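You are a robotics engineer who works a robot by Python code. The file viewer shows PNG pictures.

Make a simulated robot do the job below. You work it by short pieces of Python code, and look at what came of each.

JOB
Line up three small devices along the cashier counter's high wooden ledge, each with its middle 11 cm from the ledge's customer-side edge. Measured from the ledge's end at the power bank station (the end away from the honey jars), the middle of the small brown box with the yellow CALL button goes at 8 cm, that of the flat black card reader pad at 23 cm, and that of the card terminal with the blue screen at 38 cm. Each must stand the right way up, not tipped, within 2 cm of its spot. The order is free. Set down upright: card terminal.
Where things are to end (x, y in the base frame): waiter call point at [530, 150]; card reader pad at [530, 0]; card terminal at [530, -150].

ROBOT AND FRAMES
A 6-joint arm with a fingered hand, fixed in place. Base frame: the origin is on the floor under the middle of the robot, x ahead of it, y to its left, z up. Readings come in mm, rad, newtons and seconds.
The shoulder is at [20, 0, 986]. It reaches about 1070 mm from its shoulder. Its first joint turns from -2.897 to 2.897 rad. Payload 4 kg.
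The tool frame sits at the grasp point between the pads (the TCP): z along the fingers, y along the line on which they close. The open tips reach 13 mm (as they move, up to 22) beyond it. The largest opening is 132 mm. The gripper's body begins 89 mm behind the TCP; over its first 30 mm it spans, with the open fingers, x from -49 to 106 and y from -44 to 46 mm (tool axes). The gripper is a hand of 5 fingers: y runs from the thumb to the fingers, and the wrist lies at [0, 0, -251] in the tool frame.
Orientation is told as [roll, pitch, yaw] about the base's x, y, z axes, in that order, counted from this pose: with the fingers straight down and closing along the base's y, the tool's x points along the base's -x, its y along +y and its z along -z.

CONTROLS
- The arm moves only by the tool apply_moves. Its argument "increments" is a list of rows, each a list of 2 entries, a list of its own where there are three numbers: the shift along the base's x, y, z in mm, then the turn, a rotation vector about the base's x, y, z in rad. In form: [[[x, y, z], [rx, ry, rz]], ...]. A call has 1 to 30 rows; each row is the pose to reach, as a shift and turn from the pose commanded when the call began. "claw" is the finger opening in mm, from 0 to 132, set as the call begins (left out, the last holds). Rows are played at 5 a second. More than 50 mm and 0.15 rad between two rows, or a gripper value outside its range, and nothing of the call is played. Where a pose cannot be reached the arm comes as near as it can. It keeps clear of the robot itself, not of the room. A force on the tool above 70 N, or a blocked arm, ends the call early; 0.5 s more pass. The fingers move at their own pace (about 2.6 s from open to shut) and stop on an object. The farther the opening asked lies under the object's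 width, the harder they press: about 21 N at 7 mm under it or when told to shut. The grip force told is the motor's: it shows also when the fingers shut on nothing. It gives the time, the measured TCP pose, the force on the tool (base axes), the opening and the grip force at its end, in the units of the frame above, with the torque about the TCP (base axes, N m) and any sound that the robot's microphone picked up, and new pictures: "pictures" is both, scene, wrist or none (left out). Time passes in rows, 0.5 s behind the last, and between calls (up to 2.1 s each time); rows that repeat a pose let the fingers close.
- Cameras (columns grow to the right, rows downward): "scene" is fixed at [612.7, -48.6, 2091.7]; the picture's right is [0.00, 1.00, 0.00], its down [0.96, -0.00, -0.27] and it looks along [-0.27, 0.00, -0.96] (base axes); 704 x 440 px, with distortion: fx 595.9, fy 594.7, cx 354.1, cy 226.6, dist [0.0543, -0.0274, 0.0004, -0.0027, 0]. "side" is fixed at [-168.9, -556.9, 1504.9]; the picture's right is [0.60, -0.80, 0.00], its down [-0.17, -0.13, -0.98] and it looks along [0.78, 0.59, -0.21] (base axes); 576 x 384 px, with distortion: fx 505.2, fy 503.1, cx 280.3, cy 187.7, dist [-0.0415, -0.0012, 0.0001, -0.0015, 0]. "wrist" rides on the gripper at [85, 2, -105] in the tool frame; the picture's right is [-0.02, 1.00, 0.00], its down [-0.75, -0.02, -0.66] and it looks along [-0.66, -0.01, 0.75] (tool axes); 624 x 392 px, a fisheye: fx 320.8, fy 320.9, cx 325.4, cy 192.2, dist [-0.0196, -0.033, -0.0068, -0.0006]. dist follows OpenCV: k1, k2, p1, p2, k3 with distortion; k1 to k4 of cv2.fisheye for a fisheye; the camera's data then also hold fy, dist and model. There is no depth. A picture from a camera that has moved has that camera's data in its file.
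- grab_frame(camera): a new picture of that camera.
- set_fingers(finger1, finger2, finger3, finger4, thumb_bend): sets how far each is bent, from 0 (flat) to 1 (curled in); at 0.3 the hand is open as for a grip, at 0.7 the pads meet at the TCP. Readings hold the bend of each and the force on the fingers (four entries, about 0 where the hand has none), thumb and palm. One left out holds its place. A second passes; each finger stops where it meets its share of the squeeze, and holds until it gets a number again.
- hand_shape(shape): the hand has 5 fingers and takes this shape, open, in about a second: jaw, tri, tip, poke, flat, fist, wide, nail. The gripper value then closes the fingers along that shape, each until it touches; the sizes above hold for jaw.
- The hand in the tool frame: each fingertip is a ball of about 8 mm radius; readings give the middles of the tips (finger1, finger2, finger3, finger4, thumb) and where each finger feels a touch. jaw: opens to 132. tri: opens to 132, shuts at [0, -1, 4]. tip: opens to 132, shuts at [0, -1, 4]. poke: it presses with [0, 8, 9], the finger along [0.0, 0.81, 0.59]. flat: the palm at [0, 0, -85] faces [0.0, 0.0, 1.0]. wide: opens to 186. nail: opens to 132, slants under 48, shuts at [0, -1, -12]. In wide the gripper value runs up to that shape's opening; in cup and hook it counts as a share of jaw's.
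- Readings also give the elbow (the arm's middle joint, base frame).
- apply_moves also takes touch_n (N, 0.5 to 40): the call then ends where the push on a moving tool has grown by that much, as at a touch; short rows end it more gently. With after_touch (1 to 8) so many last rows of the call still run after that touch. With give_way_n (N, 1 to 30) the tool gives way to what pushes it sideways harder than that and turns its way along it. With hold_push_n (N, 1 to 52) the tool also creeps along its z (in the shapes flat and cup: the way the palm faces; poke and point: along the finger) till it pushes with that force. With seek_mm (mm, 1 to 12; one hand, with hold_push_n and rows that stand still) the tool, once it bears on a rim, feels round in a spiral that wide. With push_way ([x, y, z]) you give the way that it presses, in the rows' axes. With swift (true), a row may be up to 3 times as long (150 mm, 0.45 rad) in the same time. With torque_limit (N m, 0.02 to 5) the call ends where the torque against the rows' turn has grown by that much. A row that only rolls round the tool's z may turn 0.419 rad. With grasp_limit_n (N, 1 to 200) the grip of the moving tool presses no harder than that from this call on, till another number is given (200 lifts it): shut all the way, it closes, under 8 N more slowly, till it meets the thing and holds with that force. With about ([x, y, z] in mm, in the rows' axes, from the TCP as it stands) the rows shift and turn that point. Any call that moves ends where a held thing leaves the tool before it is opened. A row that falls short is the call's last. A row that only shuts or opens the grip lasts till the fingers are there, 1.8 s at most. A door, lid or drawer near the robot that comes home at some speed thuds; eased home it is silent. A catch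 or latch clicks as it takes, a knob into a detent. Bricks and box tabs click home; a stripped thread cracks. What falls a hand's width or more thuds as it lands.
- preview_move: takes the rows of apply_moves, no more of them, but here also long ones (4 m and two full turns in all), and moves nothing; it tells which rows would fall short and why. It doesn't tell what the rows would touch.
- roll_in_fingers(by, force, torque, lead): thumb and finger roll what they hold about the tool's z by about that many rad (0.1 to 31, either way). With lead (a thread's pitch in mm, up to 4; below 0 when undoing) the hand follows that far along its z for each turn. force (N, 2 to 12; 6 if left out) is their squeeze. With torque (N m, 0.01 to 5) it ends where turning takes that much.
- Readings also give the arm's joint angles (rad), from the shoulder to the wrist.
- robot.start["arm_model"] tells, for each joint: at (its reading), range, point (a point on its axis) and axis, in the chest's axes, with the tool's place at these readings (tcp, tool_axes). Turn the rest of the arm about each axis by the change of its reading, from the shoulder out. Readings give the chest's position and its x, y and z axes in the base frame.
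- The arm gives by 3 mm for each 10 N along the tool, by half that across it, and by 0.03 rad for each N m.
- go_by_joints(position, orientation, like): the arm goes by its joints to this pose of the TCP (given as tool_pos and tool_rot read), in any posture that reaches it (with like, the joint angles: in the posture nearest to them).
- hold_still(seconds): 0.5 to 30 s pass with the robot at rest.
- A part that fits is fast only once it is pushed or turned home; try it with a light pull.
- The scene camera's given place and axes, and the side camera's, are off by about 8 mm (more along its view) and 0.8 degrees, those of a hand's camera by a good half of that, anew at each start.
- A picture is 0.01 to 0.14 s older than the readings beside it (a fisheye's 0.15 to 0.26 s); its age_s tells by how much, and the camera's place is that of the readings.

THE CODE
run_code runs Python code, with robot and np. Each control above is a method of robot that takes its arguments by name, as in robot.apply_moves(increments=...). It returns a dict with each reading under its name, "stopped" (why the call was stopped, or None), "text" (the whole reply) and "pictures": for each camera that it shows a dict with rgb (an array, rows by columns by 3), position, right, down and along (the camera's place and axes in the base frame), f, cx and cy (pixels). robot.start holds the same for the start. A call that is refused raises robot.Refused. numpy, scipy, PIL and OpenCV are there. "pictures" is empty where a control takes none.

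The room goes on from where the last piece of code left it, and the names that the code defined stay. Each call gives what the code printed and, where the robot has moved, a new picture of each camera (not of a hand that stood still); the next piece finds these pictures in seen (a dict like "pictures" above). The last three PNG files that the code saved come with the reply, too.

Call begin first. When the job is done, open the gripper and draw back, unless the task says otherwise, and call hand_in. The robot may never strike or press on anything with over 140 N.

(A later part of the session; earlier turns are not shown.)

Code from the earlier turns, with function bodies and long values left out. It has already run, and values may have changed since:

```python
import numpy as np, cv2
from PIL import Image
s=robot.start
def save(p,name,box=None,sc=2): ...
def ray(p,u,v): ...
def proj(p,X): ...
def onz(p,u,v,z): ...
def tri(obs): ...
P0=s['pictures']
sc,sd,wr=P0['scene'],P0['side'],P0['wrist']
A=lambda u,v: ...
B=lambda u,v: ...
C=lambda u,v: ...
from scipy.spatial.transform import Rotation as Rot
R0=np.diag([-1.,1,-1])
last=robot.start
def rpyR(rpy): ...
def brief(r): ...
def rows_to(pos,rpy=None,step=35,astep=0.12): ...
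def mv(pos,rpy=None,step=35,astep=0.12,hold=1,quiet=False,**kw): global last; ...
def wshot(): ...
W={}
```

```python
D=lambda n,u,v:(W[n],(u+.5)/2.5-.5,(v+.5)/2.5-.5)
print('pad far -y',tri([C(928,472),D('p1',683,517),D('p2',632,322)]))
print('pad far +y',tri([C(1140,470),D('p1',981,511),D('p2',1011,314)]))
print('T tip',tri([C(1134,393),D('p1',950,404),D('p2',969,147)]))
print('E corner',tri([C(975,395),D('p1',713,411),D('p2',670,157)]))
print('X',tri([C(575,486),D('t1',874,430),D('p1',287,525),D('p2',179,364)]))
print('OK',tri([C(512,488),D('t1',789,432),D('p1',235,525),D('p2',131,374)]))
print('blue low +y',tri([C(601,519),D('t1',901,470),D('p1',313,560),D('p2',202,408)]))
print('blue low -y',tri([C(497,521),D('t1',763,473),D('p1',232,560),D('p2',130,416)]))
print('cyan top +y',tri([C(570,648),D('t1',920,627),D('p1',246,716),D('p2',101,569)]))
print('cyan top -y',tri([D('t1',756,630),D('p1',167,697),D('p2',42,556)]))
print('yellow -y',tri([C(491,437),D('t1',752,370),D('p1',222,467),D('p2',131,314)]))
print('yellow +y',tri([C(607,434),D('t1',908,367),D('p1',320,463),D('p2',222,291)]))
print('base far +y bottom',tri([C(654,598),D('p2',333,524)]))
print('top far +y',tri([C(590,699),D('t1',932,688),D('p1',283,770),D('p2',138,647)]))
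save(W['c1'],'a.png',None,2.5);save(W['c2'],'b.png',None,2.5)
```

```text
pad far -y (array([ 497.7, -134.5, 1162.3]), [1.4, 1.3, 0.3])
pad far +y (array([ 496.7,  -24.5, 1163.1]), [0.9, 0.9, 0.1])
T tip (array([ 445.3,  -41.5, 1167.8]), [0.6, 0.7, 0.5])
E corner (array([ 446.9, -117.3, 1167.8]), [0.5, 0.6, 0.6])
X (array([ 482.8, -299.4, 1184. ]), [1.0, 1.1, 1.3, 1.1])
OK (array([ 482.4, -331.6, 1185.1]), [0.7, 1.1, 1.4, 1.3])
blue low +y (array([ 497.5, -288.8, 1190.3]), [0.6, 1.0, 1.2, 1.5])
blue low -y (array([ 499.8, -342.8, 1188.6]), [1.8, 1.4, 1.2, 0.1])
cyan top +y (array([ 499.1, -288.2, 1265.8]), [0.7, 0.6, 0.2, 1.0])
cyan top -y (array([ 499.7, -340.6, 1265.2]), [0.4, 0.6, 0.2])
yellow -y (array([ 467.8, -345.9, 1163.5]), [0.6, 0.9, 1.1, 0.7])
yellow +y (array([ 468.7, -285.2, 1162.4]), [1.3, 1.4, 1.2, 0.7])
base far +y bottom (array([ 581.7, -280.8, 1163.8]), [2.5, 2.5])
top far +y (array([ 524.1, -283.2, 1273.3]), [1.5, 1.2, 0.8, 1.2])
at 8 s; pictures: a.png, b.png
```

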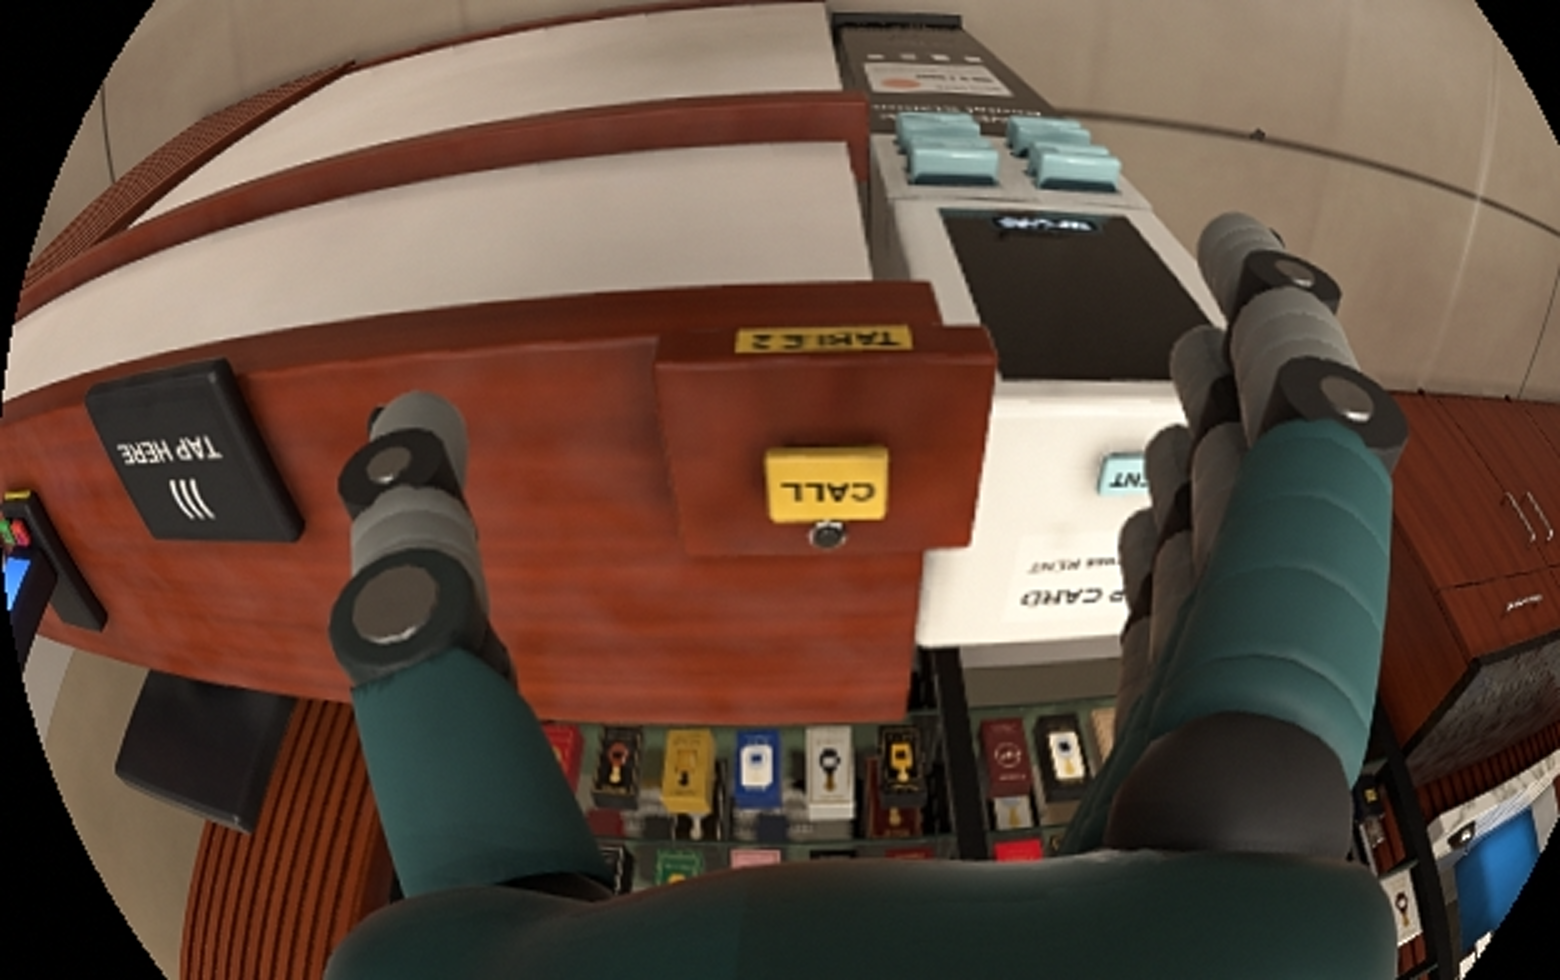

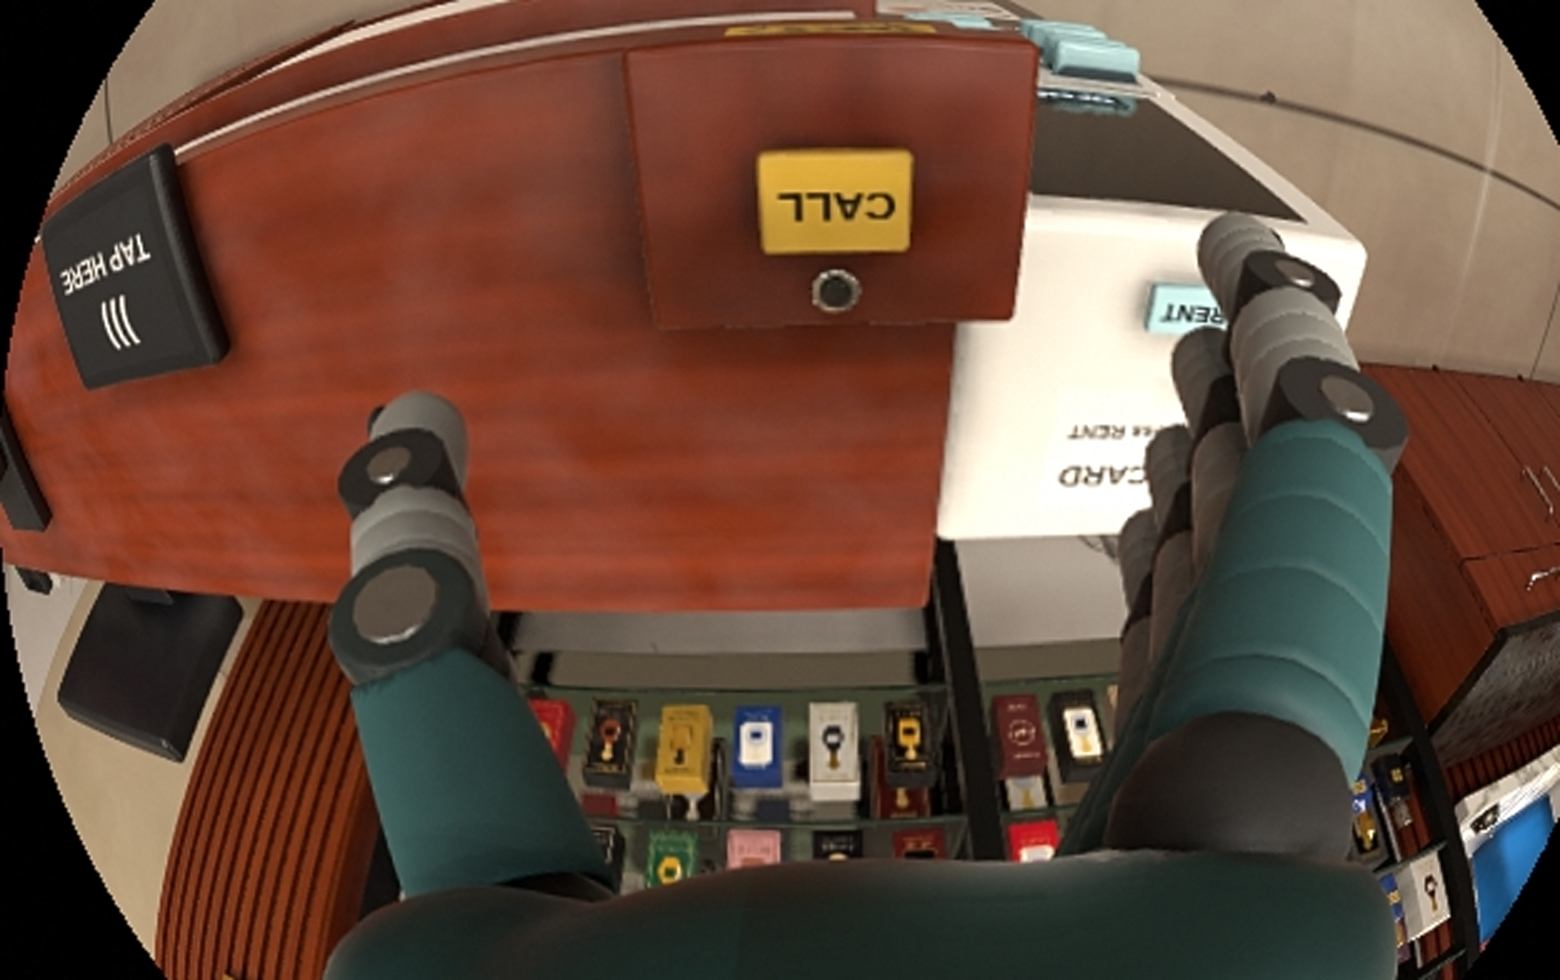

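```python
print('box near -y',tri([D('c1',657,364),D('c2',627,52)]))
print('box near +y',tri([D('c1',993,359),D('c2',1038,44)]))
print('box far -y',tri([D('c1',686,554),D('c2',658,329)]))
print('box far +y',tri([D('c1',970,546),D('c2',1014,320)]))
print('lamp',tri([D('c1',828,535),D('c2',836,290),D('p1',1441,490),D('p2',1521,341)]))
print('CALL',tri([D('c1',828,492),D('c2',836,206),D('p1',1473,456)]))
print('ledge far corner',tri([D('c1',905,722),D('c2',926,606),D('p2',1420,574),D('t1',1515,566)]))
print('ledge near low corner',tri([D('c1',929,282),B(181,301)]))
for z in (1146,1150,1154):
  print(z)
  for n,u,v in [('c1',640,338),('c1',400,352),('c2',600,57),('c2',300,113),('p1',620,320),('p1',1040,314),('p2',560,64),('p2',1080,57),('t1',820,246),('c2',950,330),('c1',921,560),('c2',700,611),('c1',700,724)]:
    print('  ',n,u,v,onz(*D(n,u,v),z).round(1))
for z in (1164,1167):
    print([onz(*D('p2',u,v),z).round(1) for u,v in [(592,25),(1037,15),(632,322),(1011,314)]])
```

```text
box near -y (array([ 418.7,  143.5, 1167.6]), [0.1, 0.1])
box near +y (array([ 417.5,  242.5, 1170. ]), [0.8, 0.8])
box far -y (array([ 500.6,  142. , 1166. ]), [0.1, 0.1])
box far +y (array([ 500.1,  244.8, 1164.9]), [0.4, 0.4])
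lamp (array([ 483.1,  193.3, 1175.4]), [0.6, 1.7, 0.7, 0.5])
CALL (array([ 456.3,  193.4, 1183.9]), [0.6, 1.2, 0.8])
ledge far corner (array([ 638.5,  230.5, 1152.4]), [0.6, 1.9, 1.6, 3.3])
ledge near low corner (array([ 427.6,  228.1, 1111.4]), [5.5, 5.5])
1146
   c1 640 338 [ 422.2  134.  1146. ]
   c1 400 352 [ 421.1   45.  1146. ]
   c2 600 57 [ 422.7  130.6 1146. ]
   c2 300 113 [ 419.5   26.8 1146. ]
   p1 620 320 [ 424.6 -148.7 1146. ]
   p1 1040 314 [ 424.7   -9.  1146. ]
   p2 560 64 [ 421.5 -149.9 1146. ]
   p2 1080 57 [ 421.8   -6.9 1146. ]
   t1 820 246 [ 422.3 -318.3 1146. ]
   c2 950 330 [ 514.8  229.9 1146. ]
   c1 921 560 [ 526.9  230.3 1146. ]
   c2 700 611 [ 649.9  134.6 1146. ]
   c1 700 724 [ 649.9  126.  1146. ]
1150
   c1 640 338 [ 419.9  135.  1150. ]
   c1 400 352 [ 418.8   47.6 1150. ]
   c2 600 57 [ 422.   131.7 1150. ]
   c2 300 113 [ 418.9   29.7 1150. ]
   p1 620 320 [ 422.4 -147.5 1150. ]
   p1 1040 314 [ 422.5  -10.2 1150. ]
   p2 560 64 [ 420.8 -148.6 1150. ]
   p2 1080 57 [ 421.2   -8.2 1150. ]
   t1 820 246 [ 420.5 -318.3 1150. ]
   c2 950 330 [ 512.4  229.2 1150. ]
   c1 921 560 [ 522.6  229.6 1150. ]
   c2 700 611 [ 645.1  135.6 1150. ]
   c1 700 724 [ 643.4  127.2 1150. ]
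1154
   c1 640 338 [ 417.5  136.1 1154. ]
   c1 400 352 [ 416.5   50.3 1154. ]
   c2 600 57 [ 421.4  132.7 1154. ]
   c2 300 113 [ 418.3   32.7 1154. ]
   p1 620 320 [ 420.2 -146.4 1154. ]
   p1 1040 314 [ 420.2  -11.5 1154. ]
   p2 560 64 [ 420.1 -147.3 1154. ]
   p2 1080 57 [ 420.5   -9.5 1154. ]
   t1 820 246 [ 418.7 -318.3 1154. ]
   c2 950 330 [ 510.1  228.4 1154. ]
   c1 921 560 [ 518.4  228.9 1154. ]
   c2 700 611 [ 640.3  136.6 1154. ]
   c1 700 724 [ 636.9  128.4 1154. ]
[array([ 409.1, -134.5, 1164. ]), array([ 408.6,  -24.9, 1164. ]), array([ 496.9, -134.3, 1164. ]), array([ 496.2,  -24.6, 1164. ])]
[array([ 408.7, -133.7, 1167. ]), array([ 408.2,  -25.7, 1167. ]), array([ 495.2, -133.5, 1167. ]), array([ 494.6,  -25.5, 1167. ])]
at 8 s; pictures: none, as the robot has not moved
```

```python
mv([560,50,1230],[0,0,0])
still=[[[0,0,0],[0,0,0]]]
for c in (120,110,100,85,65,132):
    last=robot.apply_moves(increments=still*(4 if c<132 else 9),claw=c)
    print(c,last['gripper_width'],last['fingertips'])
mv([560,50,1180],[0,0,0])
mv([560,50,1155],[0,0,0],step=2,hold=0,touch_n=2.5)
print(last['text'])
mv([560,50,1230],[0,0,0])
```

```text
t 10.0 pos [559.9, 51.5, 1232.9] rot [-0.004, -0.002, 0.001] F [-1.3, 0.6, -0.3] T [-0.01, 0.04, 0.0] w 131.7 ff 0.1 stop None
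120 118.9 [[34.8, 68.4, 4.6], [11.6, 68.0, 5.3], [-11.5, 68.5, 4.6], [-35.1, 68.0, 4.9], [-0.3, -70.0, 3.5]]
110 108.0 [[35.2, 63.4, 4.8], [12.1, 63.2, 5.0], [-11.8, 63.4, 5.0], [-34.8, 63.5, 5.5], [0.1, -64.2, 3.3]]
100 99.0 [[34.7, 57.9, 5.0], [12.2, 57.6, 4.8], [-11.2, 58.0, 5.3], [-35.0, 58.1, 4.4], [-0.1, -59.5, 2.9]]
85 84.8 [[35.1, 50.0, 5.7], [11.8, 49.7, 4.7], [-11.8, 50.4, 5.3], [-35.1, 49.7, 4.7], [0.1, -53.1, 2.8]]
65 65.4 [[35.6, 39.9, 5.3], [13.3, 40.7, 4.9], [-12.2, 39.6, 5.3], [-34.9, 40.2, 5.3], [0.1, -42.9, 2.7]]
132 131.5 [[35.3, 74.0, 4.7], [12.0, 74.2, 5.6], [-12.1, 74.3, 5.8], [-35.0, 73.8, 4.8], [-0.1, -76.1, 2.9]]
t 23.0 pos [560.3, 51.6, 1179.1] rot [0.0, -0.003, -0.002] F [0.5, 0.8, 0.6] T [0.01, -0.04, -0.02] w 131.5 ff 0.0 stop None
t 24.5 pos [560.2, 48.8, 1172.0] rot [0.002, -0.003, -0.002] F [0.1, 0.6, 1.1] T [0.04, 0.0, 0.01] w 131.5 ff 0.0 stop stopped in row 5: the force on the tool changed by as much as was asked; the commanded pose now lies on the row's line, as far along as the tool got
time_s: 24.5
tool_pos: [560.2, 48.8, 1172.0]
tool_rot: [0.002, -0.003, -0.002]
ft_force: [0.1, 0.6, 1.1]
ft_torque: [0.04, 0.0, 0.01]
gripper_width: 131.5
finger_force: 0.0
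shape: jaw
bend: [0.3, 0.3, 0.3, 0.3, 0.3]
finger forces: [0.3, 0.3, 0.2, 0.2, 0.2, 0.0]
fingertips: [[35.3, 74.0, 4.7], [12.0, 74.2, 5.6], [-12.1, 74.3, 5.8], [-35.0, 73.8, 4.8], [-0.1, -76.1, 2.9]]
joint angles: [-0.084, 0.325, 0.0, 1.302, -0.037, 1.513, -1.45]
elbow: [205.7, 15.1, 1403.7]
joints allow a turn about the tool's z of: [4.538, -1.745]
chest position: [-1.1, 0.2, 985.8]
chest axes: [[1.0, 0.0, 0.0], [0.0, 1.0, 0.0], [0.0, 0.0, 1.0]]
stopped in row 5: the force on the tool changed by as much as was asked; the commanded pose now lies on the row's line, as far along as the tool got
t 25.3 pos [558.7, 50.4, 1230.2] rot [0.002, -0.003, -0.002] F [-0.3, -0.6, -0.4] T [-0.02, -0.04, 0.03] w 131.5 ff 0.0 stop None
at 25 s; pictures: scene, wrist, side
```

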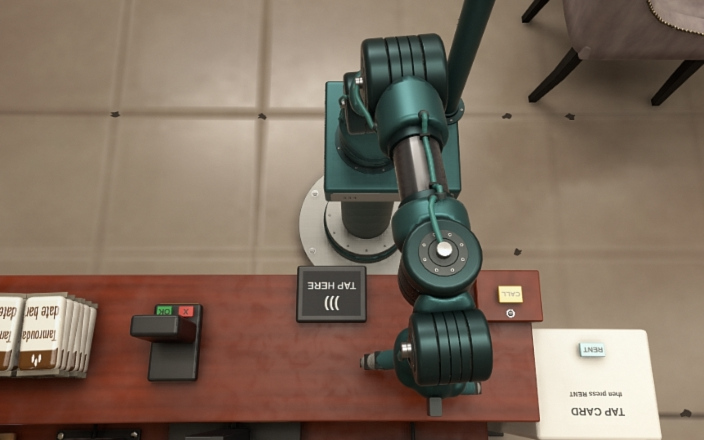

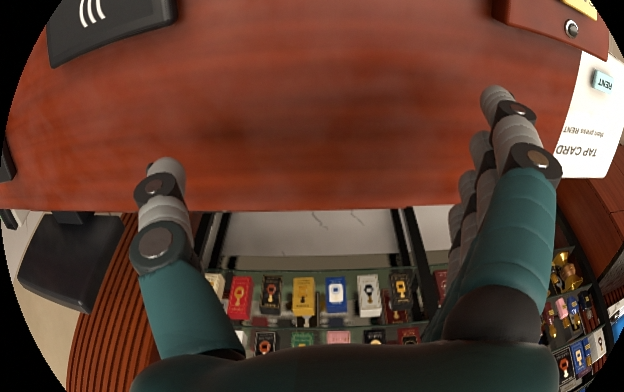

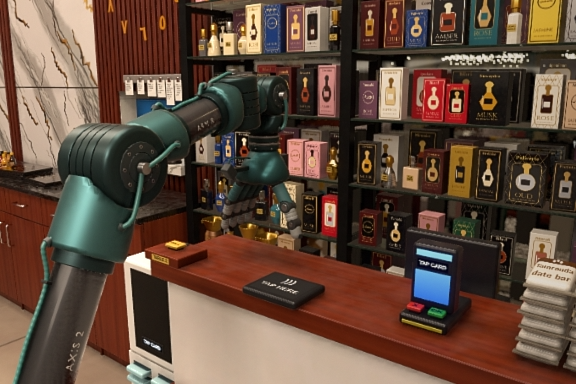

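```python
mv([560,50,1180],[0,0,0]); print(last['finger forces'])
mv([560,50,1158],[0,0,0],step=1.5,hold=0,touch_n=5)
print(last['finger forces'],last['fingertips'])
r=robot.hold_still(seconds=0.5); brief(r); print(r['finger forces'])
W['touch']=wshot(); sdt=robot.grab_frame(camera='side')['pictures']['side']
mv([560,50,1230],[0,0,0])
save(sdt,'a.png',(130,190,400,330),5);save(W['touch'],'b.png',None,2)
```

```text
t 26.1 pos [559.4, 50.2, 1180.7] rot [-0.001, 0.007, 0.009] F [-0.8, 0.2, -0.4] T [0.02, -0.02, 0.0] w 131.5 ff 0.1 stop None
[0.1, 0.0, 0.0, 0.0, 0.1, 0.1]
t 28.5 pos [562.3, 51.1, 1172.2] rot [0.005, 0.004, 0.001] F [-0.3, -0.1, 2.2] T [0.06, -0.02, 0.01] w 131.5 ff 0.1 stop stopped in row 9: the force on the tool changed by as much as was asked; the commanded pose now lies on the row's line, as far along as the tool got
[0.3, 0.5, 0.5, 0.6, 0.3, 0.0] [[35.3, 74.0, 4.7], [12.0, 74.2, 5.6], [-12.1, 74.3, 5.8], [-35.0, 73.8, 4.8], [-0.1, -76.1, 2.9]]
t 29.0 pos [562.3, 51.2, 1172.2] rot [0.001, 0.007, 0.001] F [0.6, 0.5, 2.1] T [0.13, -0.03, 0.01] w 131.9 ff 0.0 stop None
[0.4, 0.4, 0.5, 0.5, 0.7, 0.1]
t 30.0 pos [559.4, 49.7, 1230.3] rot [-0.01, 0.001, 0.0] F [0.2, 0.4, 0.2] T [0.01, 0.01, 0.02] w 131.4 ff 0.0 stop None
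at 30 s; pictures: scene, wrist, side, a.png, b.png
```

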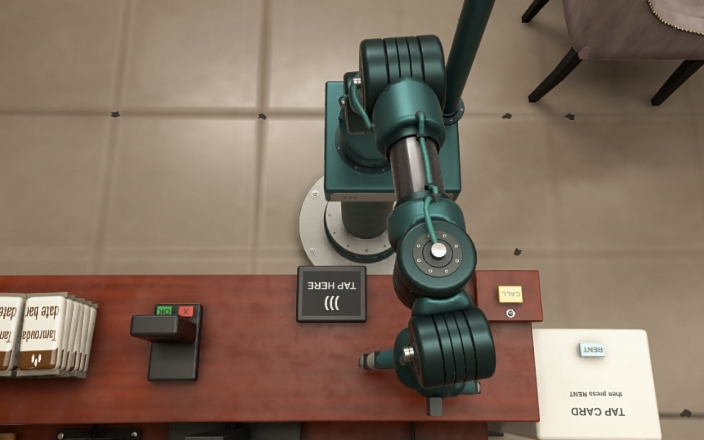

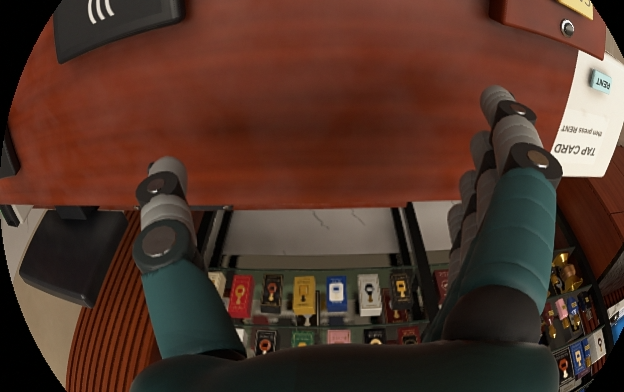

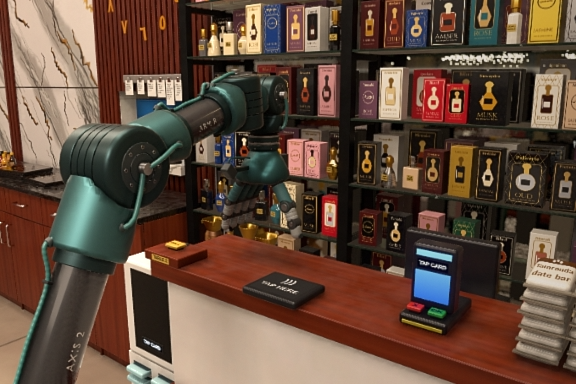

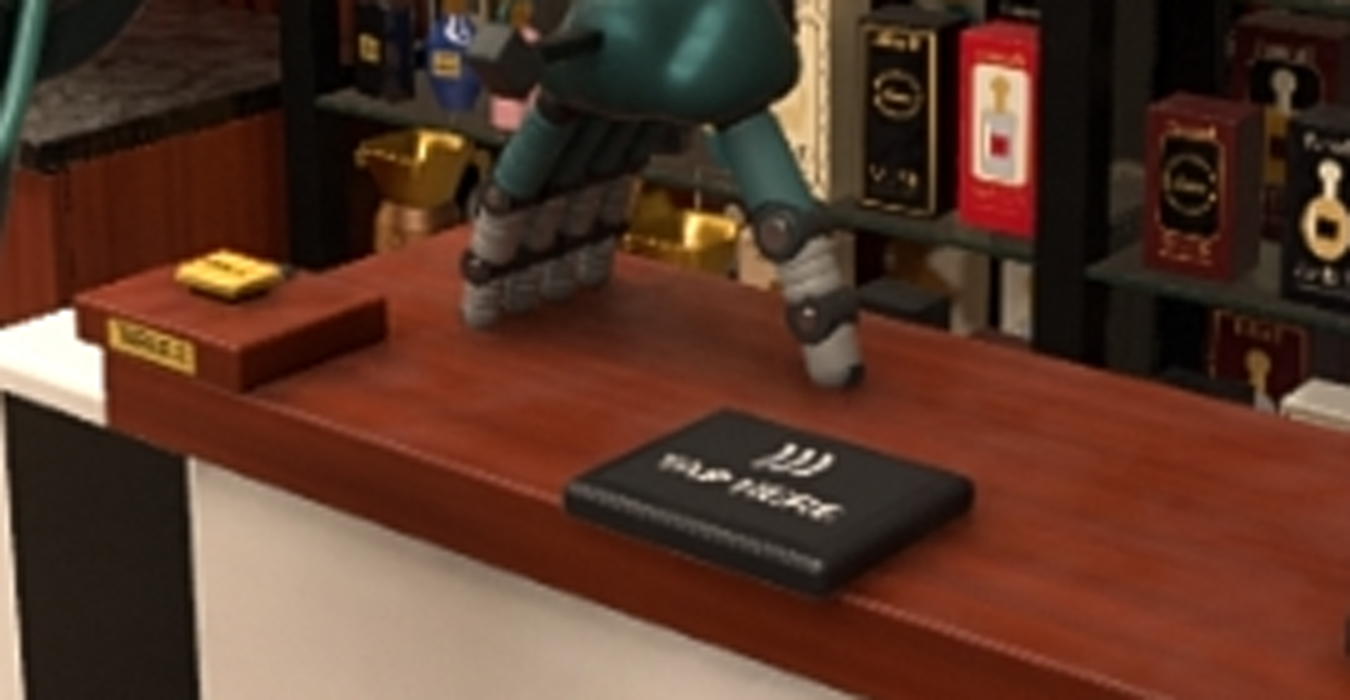

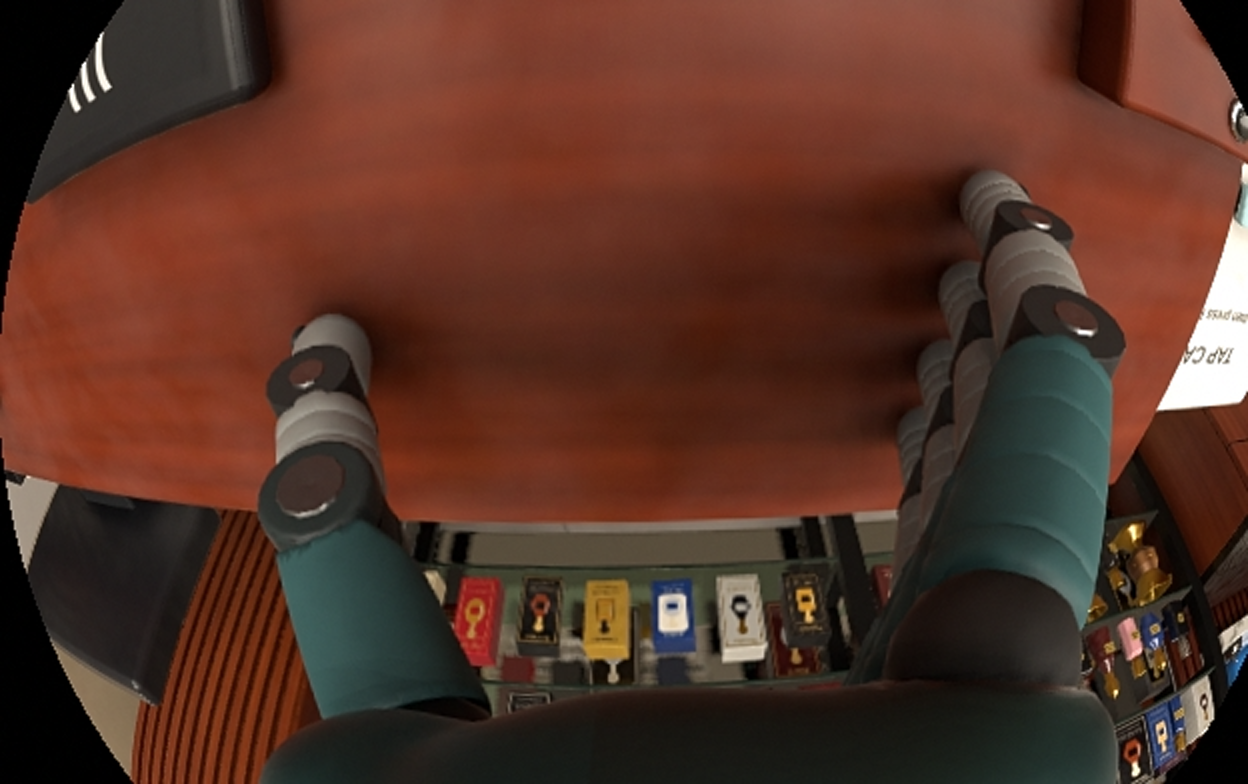

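```python
def tool2base(r,pts):
    R=rpyR(r['tool_rot']).as_matrix()@R0
    return np.array(r['tool_pos'])+np.array(pts)@R.T
r=robot.grab_frame(camera='wrist'); p=r['pictures']['wrist']
tips=tool2base(last,[[35,74,5],[12,74,5],[-12,74,5],[-35,74,5],[0,-76,3]])
uv=proj(p,tips); S=4
im=cv2.resize(p['rgb'],None,fx=S,fy=S,interpolation=cv2.INTER_CUBIC)
for t,(u,v) in zip(tips,uv):
    d=np.linalg.norm(t-p['position'])
    cv2.circle(im,(int((u+.5)*S),int((v+.5)*S)),int(8/d*320*S),(0,255,0),1)
Image.fromarray(np.hstack([im[300:1100,450:900],im[300:1100,1750:2250]])).save('a.png')
print(uv)
# far edge of ledge from the touch view
E=lambda n,u,v:(W[n],(u+.5)/2-.5,(v+.5)/2-.5)
for z in (1150,1154,1159):
    print(z,onz(*E('touch',640,521),z).round(1),onz(*D('c2',700,611),z).round(1),onz(*D('c1',700,724),z).round(1),onz(*D('p2',700,616),z).round(1),onz(*D('p1',700,705),z).round(1), onz(*C(850,640),z).round(1))
```

```text
[[501.75885842 107.59900948]
 [489.24273046 152.55131899]
 [475.99006767 192.64957504]
 [463.99700976 224.75132756]
 [165.37280087 181.18266758]]
1150 [ 645.2   44.3 1150. ] [ 645.1  135.6 1150. ] [ 643.4  127.2 1150. ] [ 645.4 -132.8 1150. ] [ 646.  -147.7 1150. ] [ 642.7 -170.5 1150. ]
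1154 [ 639.9   44.5 1154. ] [ 640.3  136.6 1154. ] [ 636.9  128.4 1154. ] [ 640.5 -131.8 1154. ] [ 639.8 -146.5 1154. ] [ 637.5 -170.7 1154. ]
1159 [ 633.3   44.8 1159. ] [ 634.3  137.9 1159. ] [ 628.7  129.9 1159. ] [ 634.5 -130.5 1159. ] [ 632.  -145.1 1159. ] [ 630.9 -170.9 1159. ]
at 30 s; pictures: a.png
```

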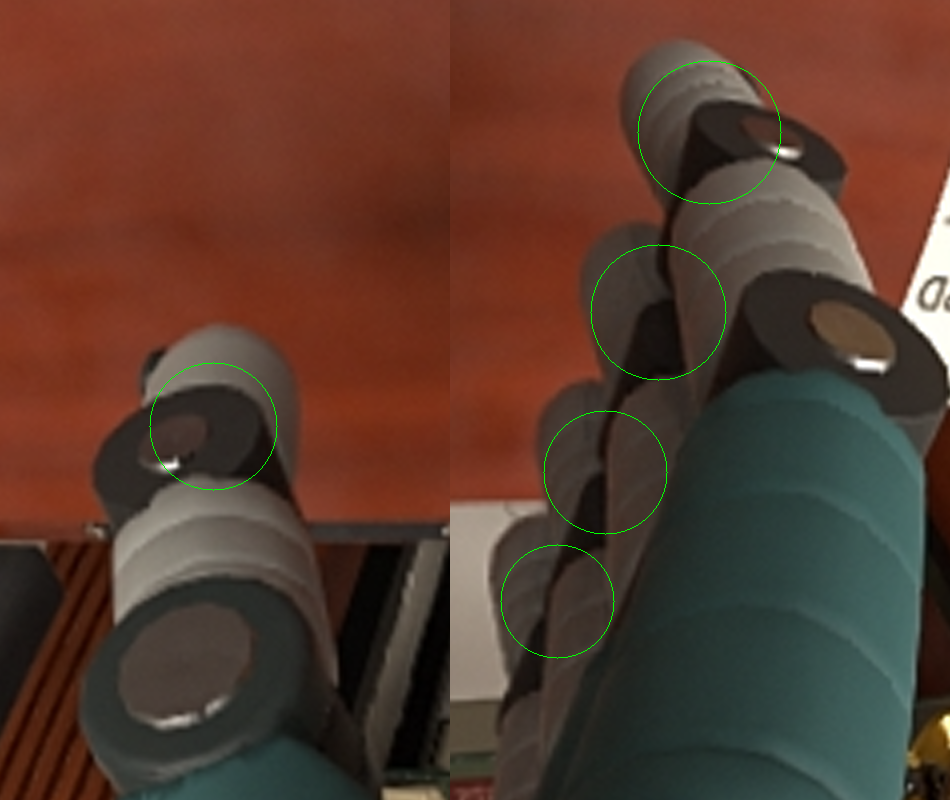

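```python
print('station corner',tri([A(1616,275),D('c2',1365,247)]), 'RENT',tri([A(1450,310),D('c2',1150,287),D('c1',1102,457)]))
mv([458.5,193,1230],[0,0,0])
mv([458.5,193,1200],[0,0,0],hold=2)
W['c3']=wshot()
mv([458.5,193,1174.5],[0,0,0],step=4,hold=1,touch_n=4)
print(last['finger forces'])
W['c4']=wshot()
save(W['c3'],'a.png',None,2);save(W['c4'],'b.png',None,2)
save(robot.grab_frame(camera='side')['pictures']['side'],'c.png',(100,170,300,310),5)
```

```text
station corner (array([ 507.6,  450.5, 1062.1]), [3.7, 3.7]) RENT (array([ 534.2,  329.5, 1073.5]), [0.7, 1.1, 0.5])
t 32.0 pos [457.5, 193.4, 1228.3] rot [0.003, -0.001, 0.002] F [-0.8, 0.5, 0.3] T [0.0, -0.02, 0.0] w 131.3 ff 0.2 stop None
t 32.7 pos [459.0, 192.3, 1201.2] rot [0.0, -0.003, 0.002] F [-0.2, -0.5, -0.4] T [0.02, 0.04, -0.01] w 131.3 ff 0.1 stop None
t 34.6 pos [459.6, 192.6, 1174.2] rot [0.002, -0.003, 0.002] F [0.5, 0.2, 0.3] T [0.01, 0.01, 0.01] w 131.3 ff 0.0 stop None
[0.0, 0.0, 0.1, 0.1, 0.0, 0.0]
at 35 s; pictures: scene, wrist, side, a.png, b.png, c.png
```

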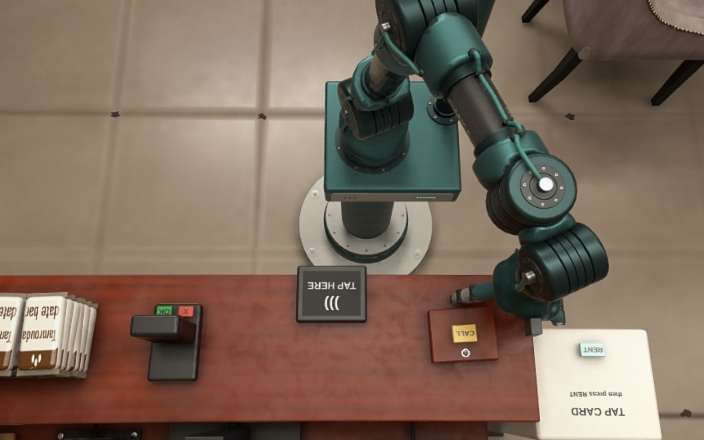

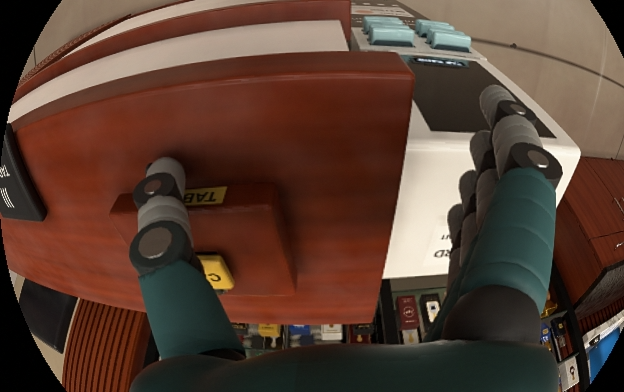

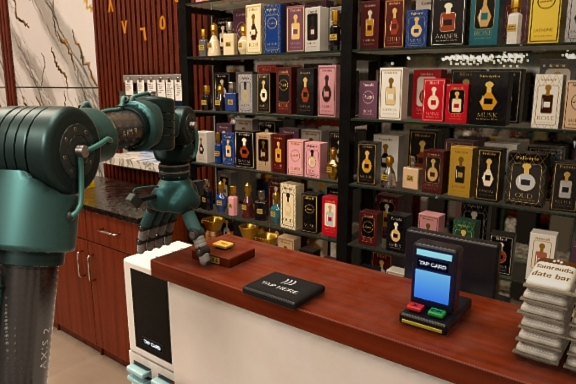

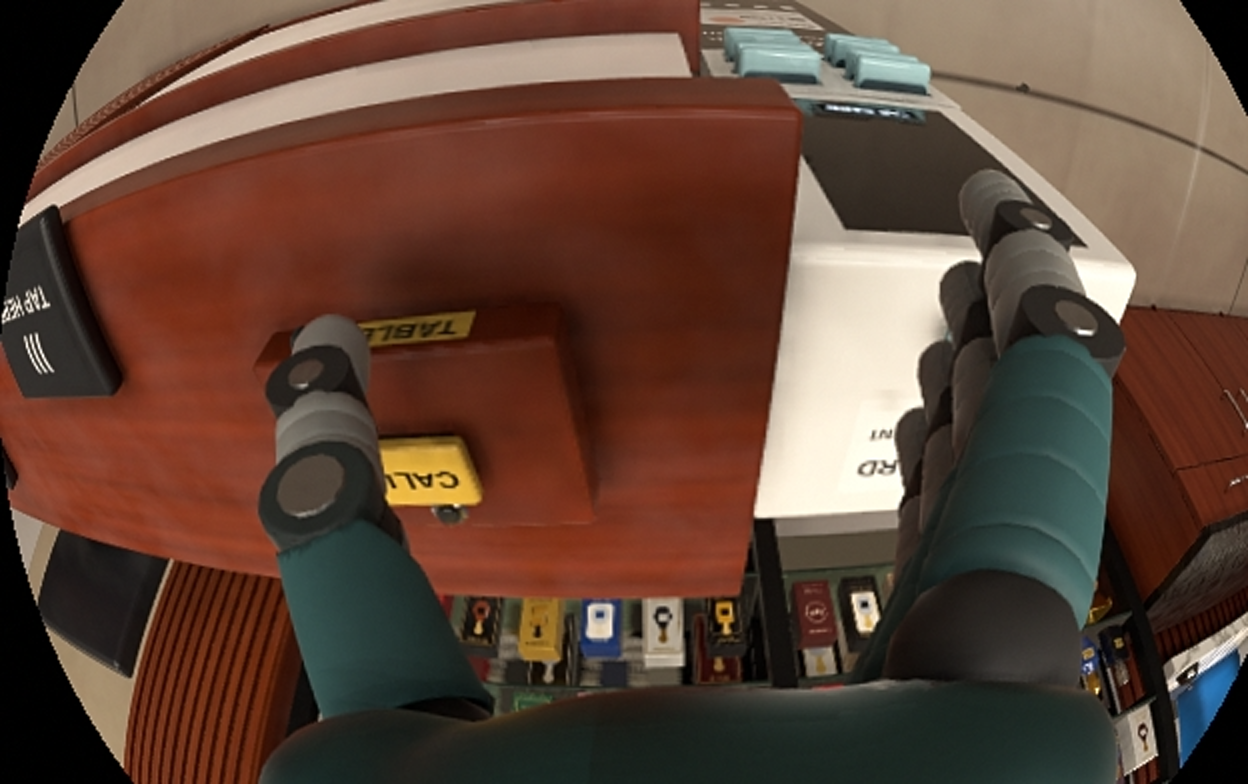

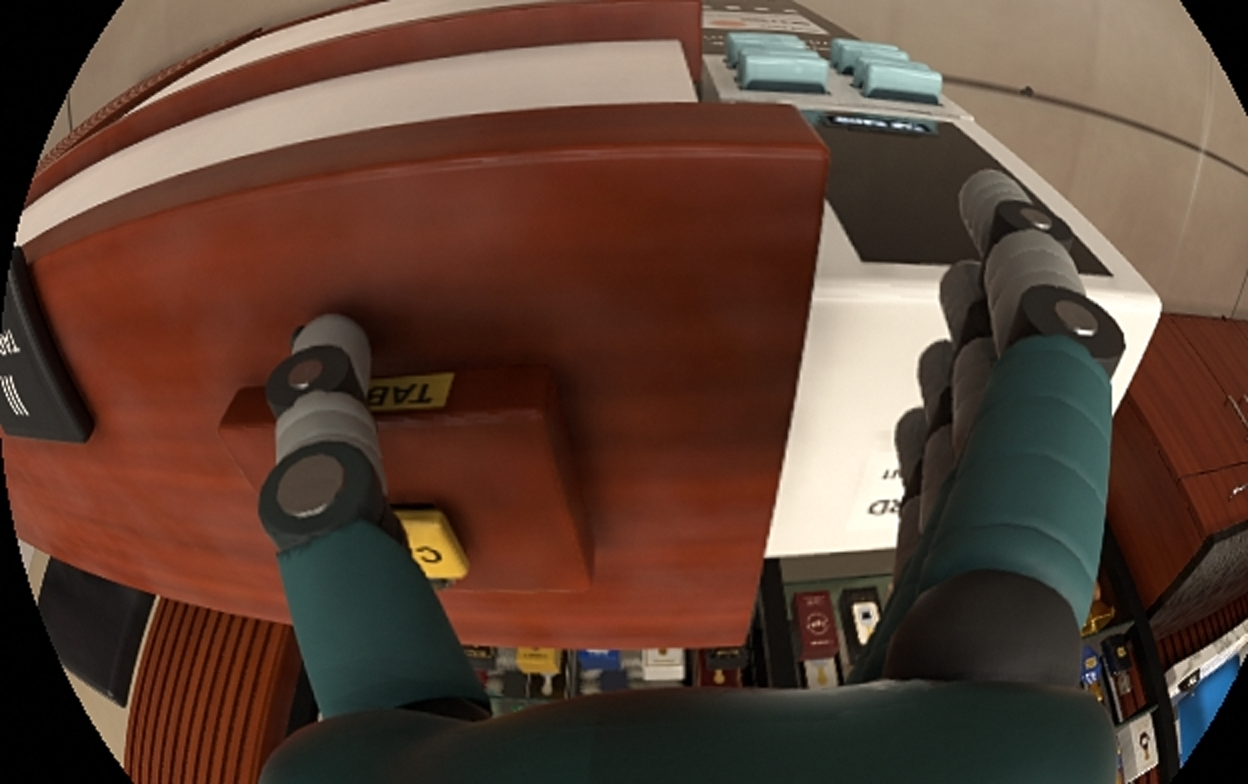

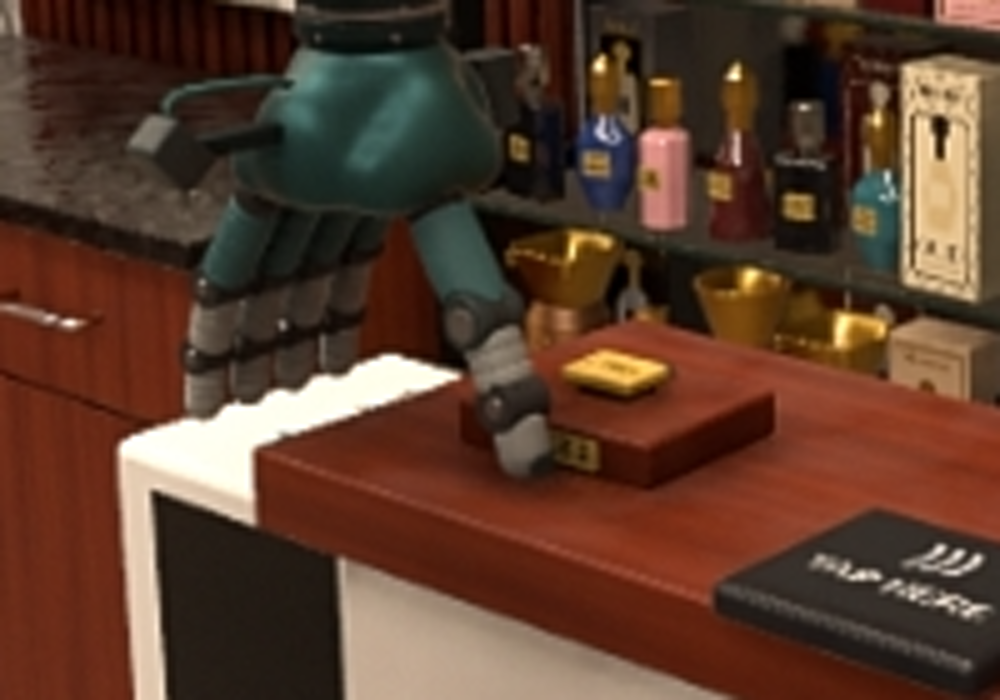

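```python
print(last['text'])
mv([459,193,1240],[0,0,0],step=15)
mv([440,125,1260],[0,0,0],hold=2); W['c5']=wshot()
sc5=robot.grab_frame(camera='scene')['pictures']['scene']
mv([520,125,1250],[0,0,0],hold=2); W['c6']=wshot()
save(W['c5'],'a.png',None,2.5);save(W['c6'],'b.png',None,2.5);save(sc5,'c.png',(0,220,704,440),2.5)
```

```text
time_s: 34.6
tool_pos: [459.6, 192.6, 1174.2]
tool_rot: [0.002, -0.003, 0.002]
ft_force: [0.5, 0.2, 0.3]
ft_torque: [0.01, 0.01, 0.01]
gripper_width: 131.3
finger_force: 0.0
shape: jaw
bend: [0.3, 0.3, 0.3, 0.3, 0.3]
finger forces: [0.0, 0.0, 0.1, 0.1, 0.0, 0.0]
fingertips: [[35.3, 74.0, 4.7], [12.0, 74.2, 5.6], [-12.1, 74.3, 5.8], [-35.0, 73.8, 4.8], [0.3, -77.4, 2.5]]
joint angles: [-0.412, 0.176, 0.0, 1.508, -0.012, 1.456, -1.148]
elbow: [129.0, 48.2, 1427.0]
joints allow a turn about the tool's z of: [4.189, -1.92]
chest position: [-1.1, 0.2, 985.8]
chest axes: [[1.0, 0.0, 0.0], [0.0, 1.0, 0.0], [0.0, 0.0, 1.0]]
t 36.0 pos [458.2, 194.3, 1241.1] rot [0.001, 0.003, -0.006] F [0.4, 0.2, -0.3] T [-0.01, -0.03, -0.02] w 131.3 ff 0.0 stop None
t 37.3 pos [439.7, 124.6, 1258.4] rot [-0.007, 0.004, 0.001] F [0.0, 0.5, -0.3] T [0.0, 0.04, -0.02] w 131.3 ff 0.1 stop None
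t 38.5 pos [519.7, 124.5, 1251.4] rot [0.003, -0.002, 0.003] F [-0.1, 0.4, 0.5] T [-0.01, 0.02, 0.02] w 131.3 ff 0.0 stop None
at 39 s; pictures: scene, wrist, side, a.png, b.png, c.png
```

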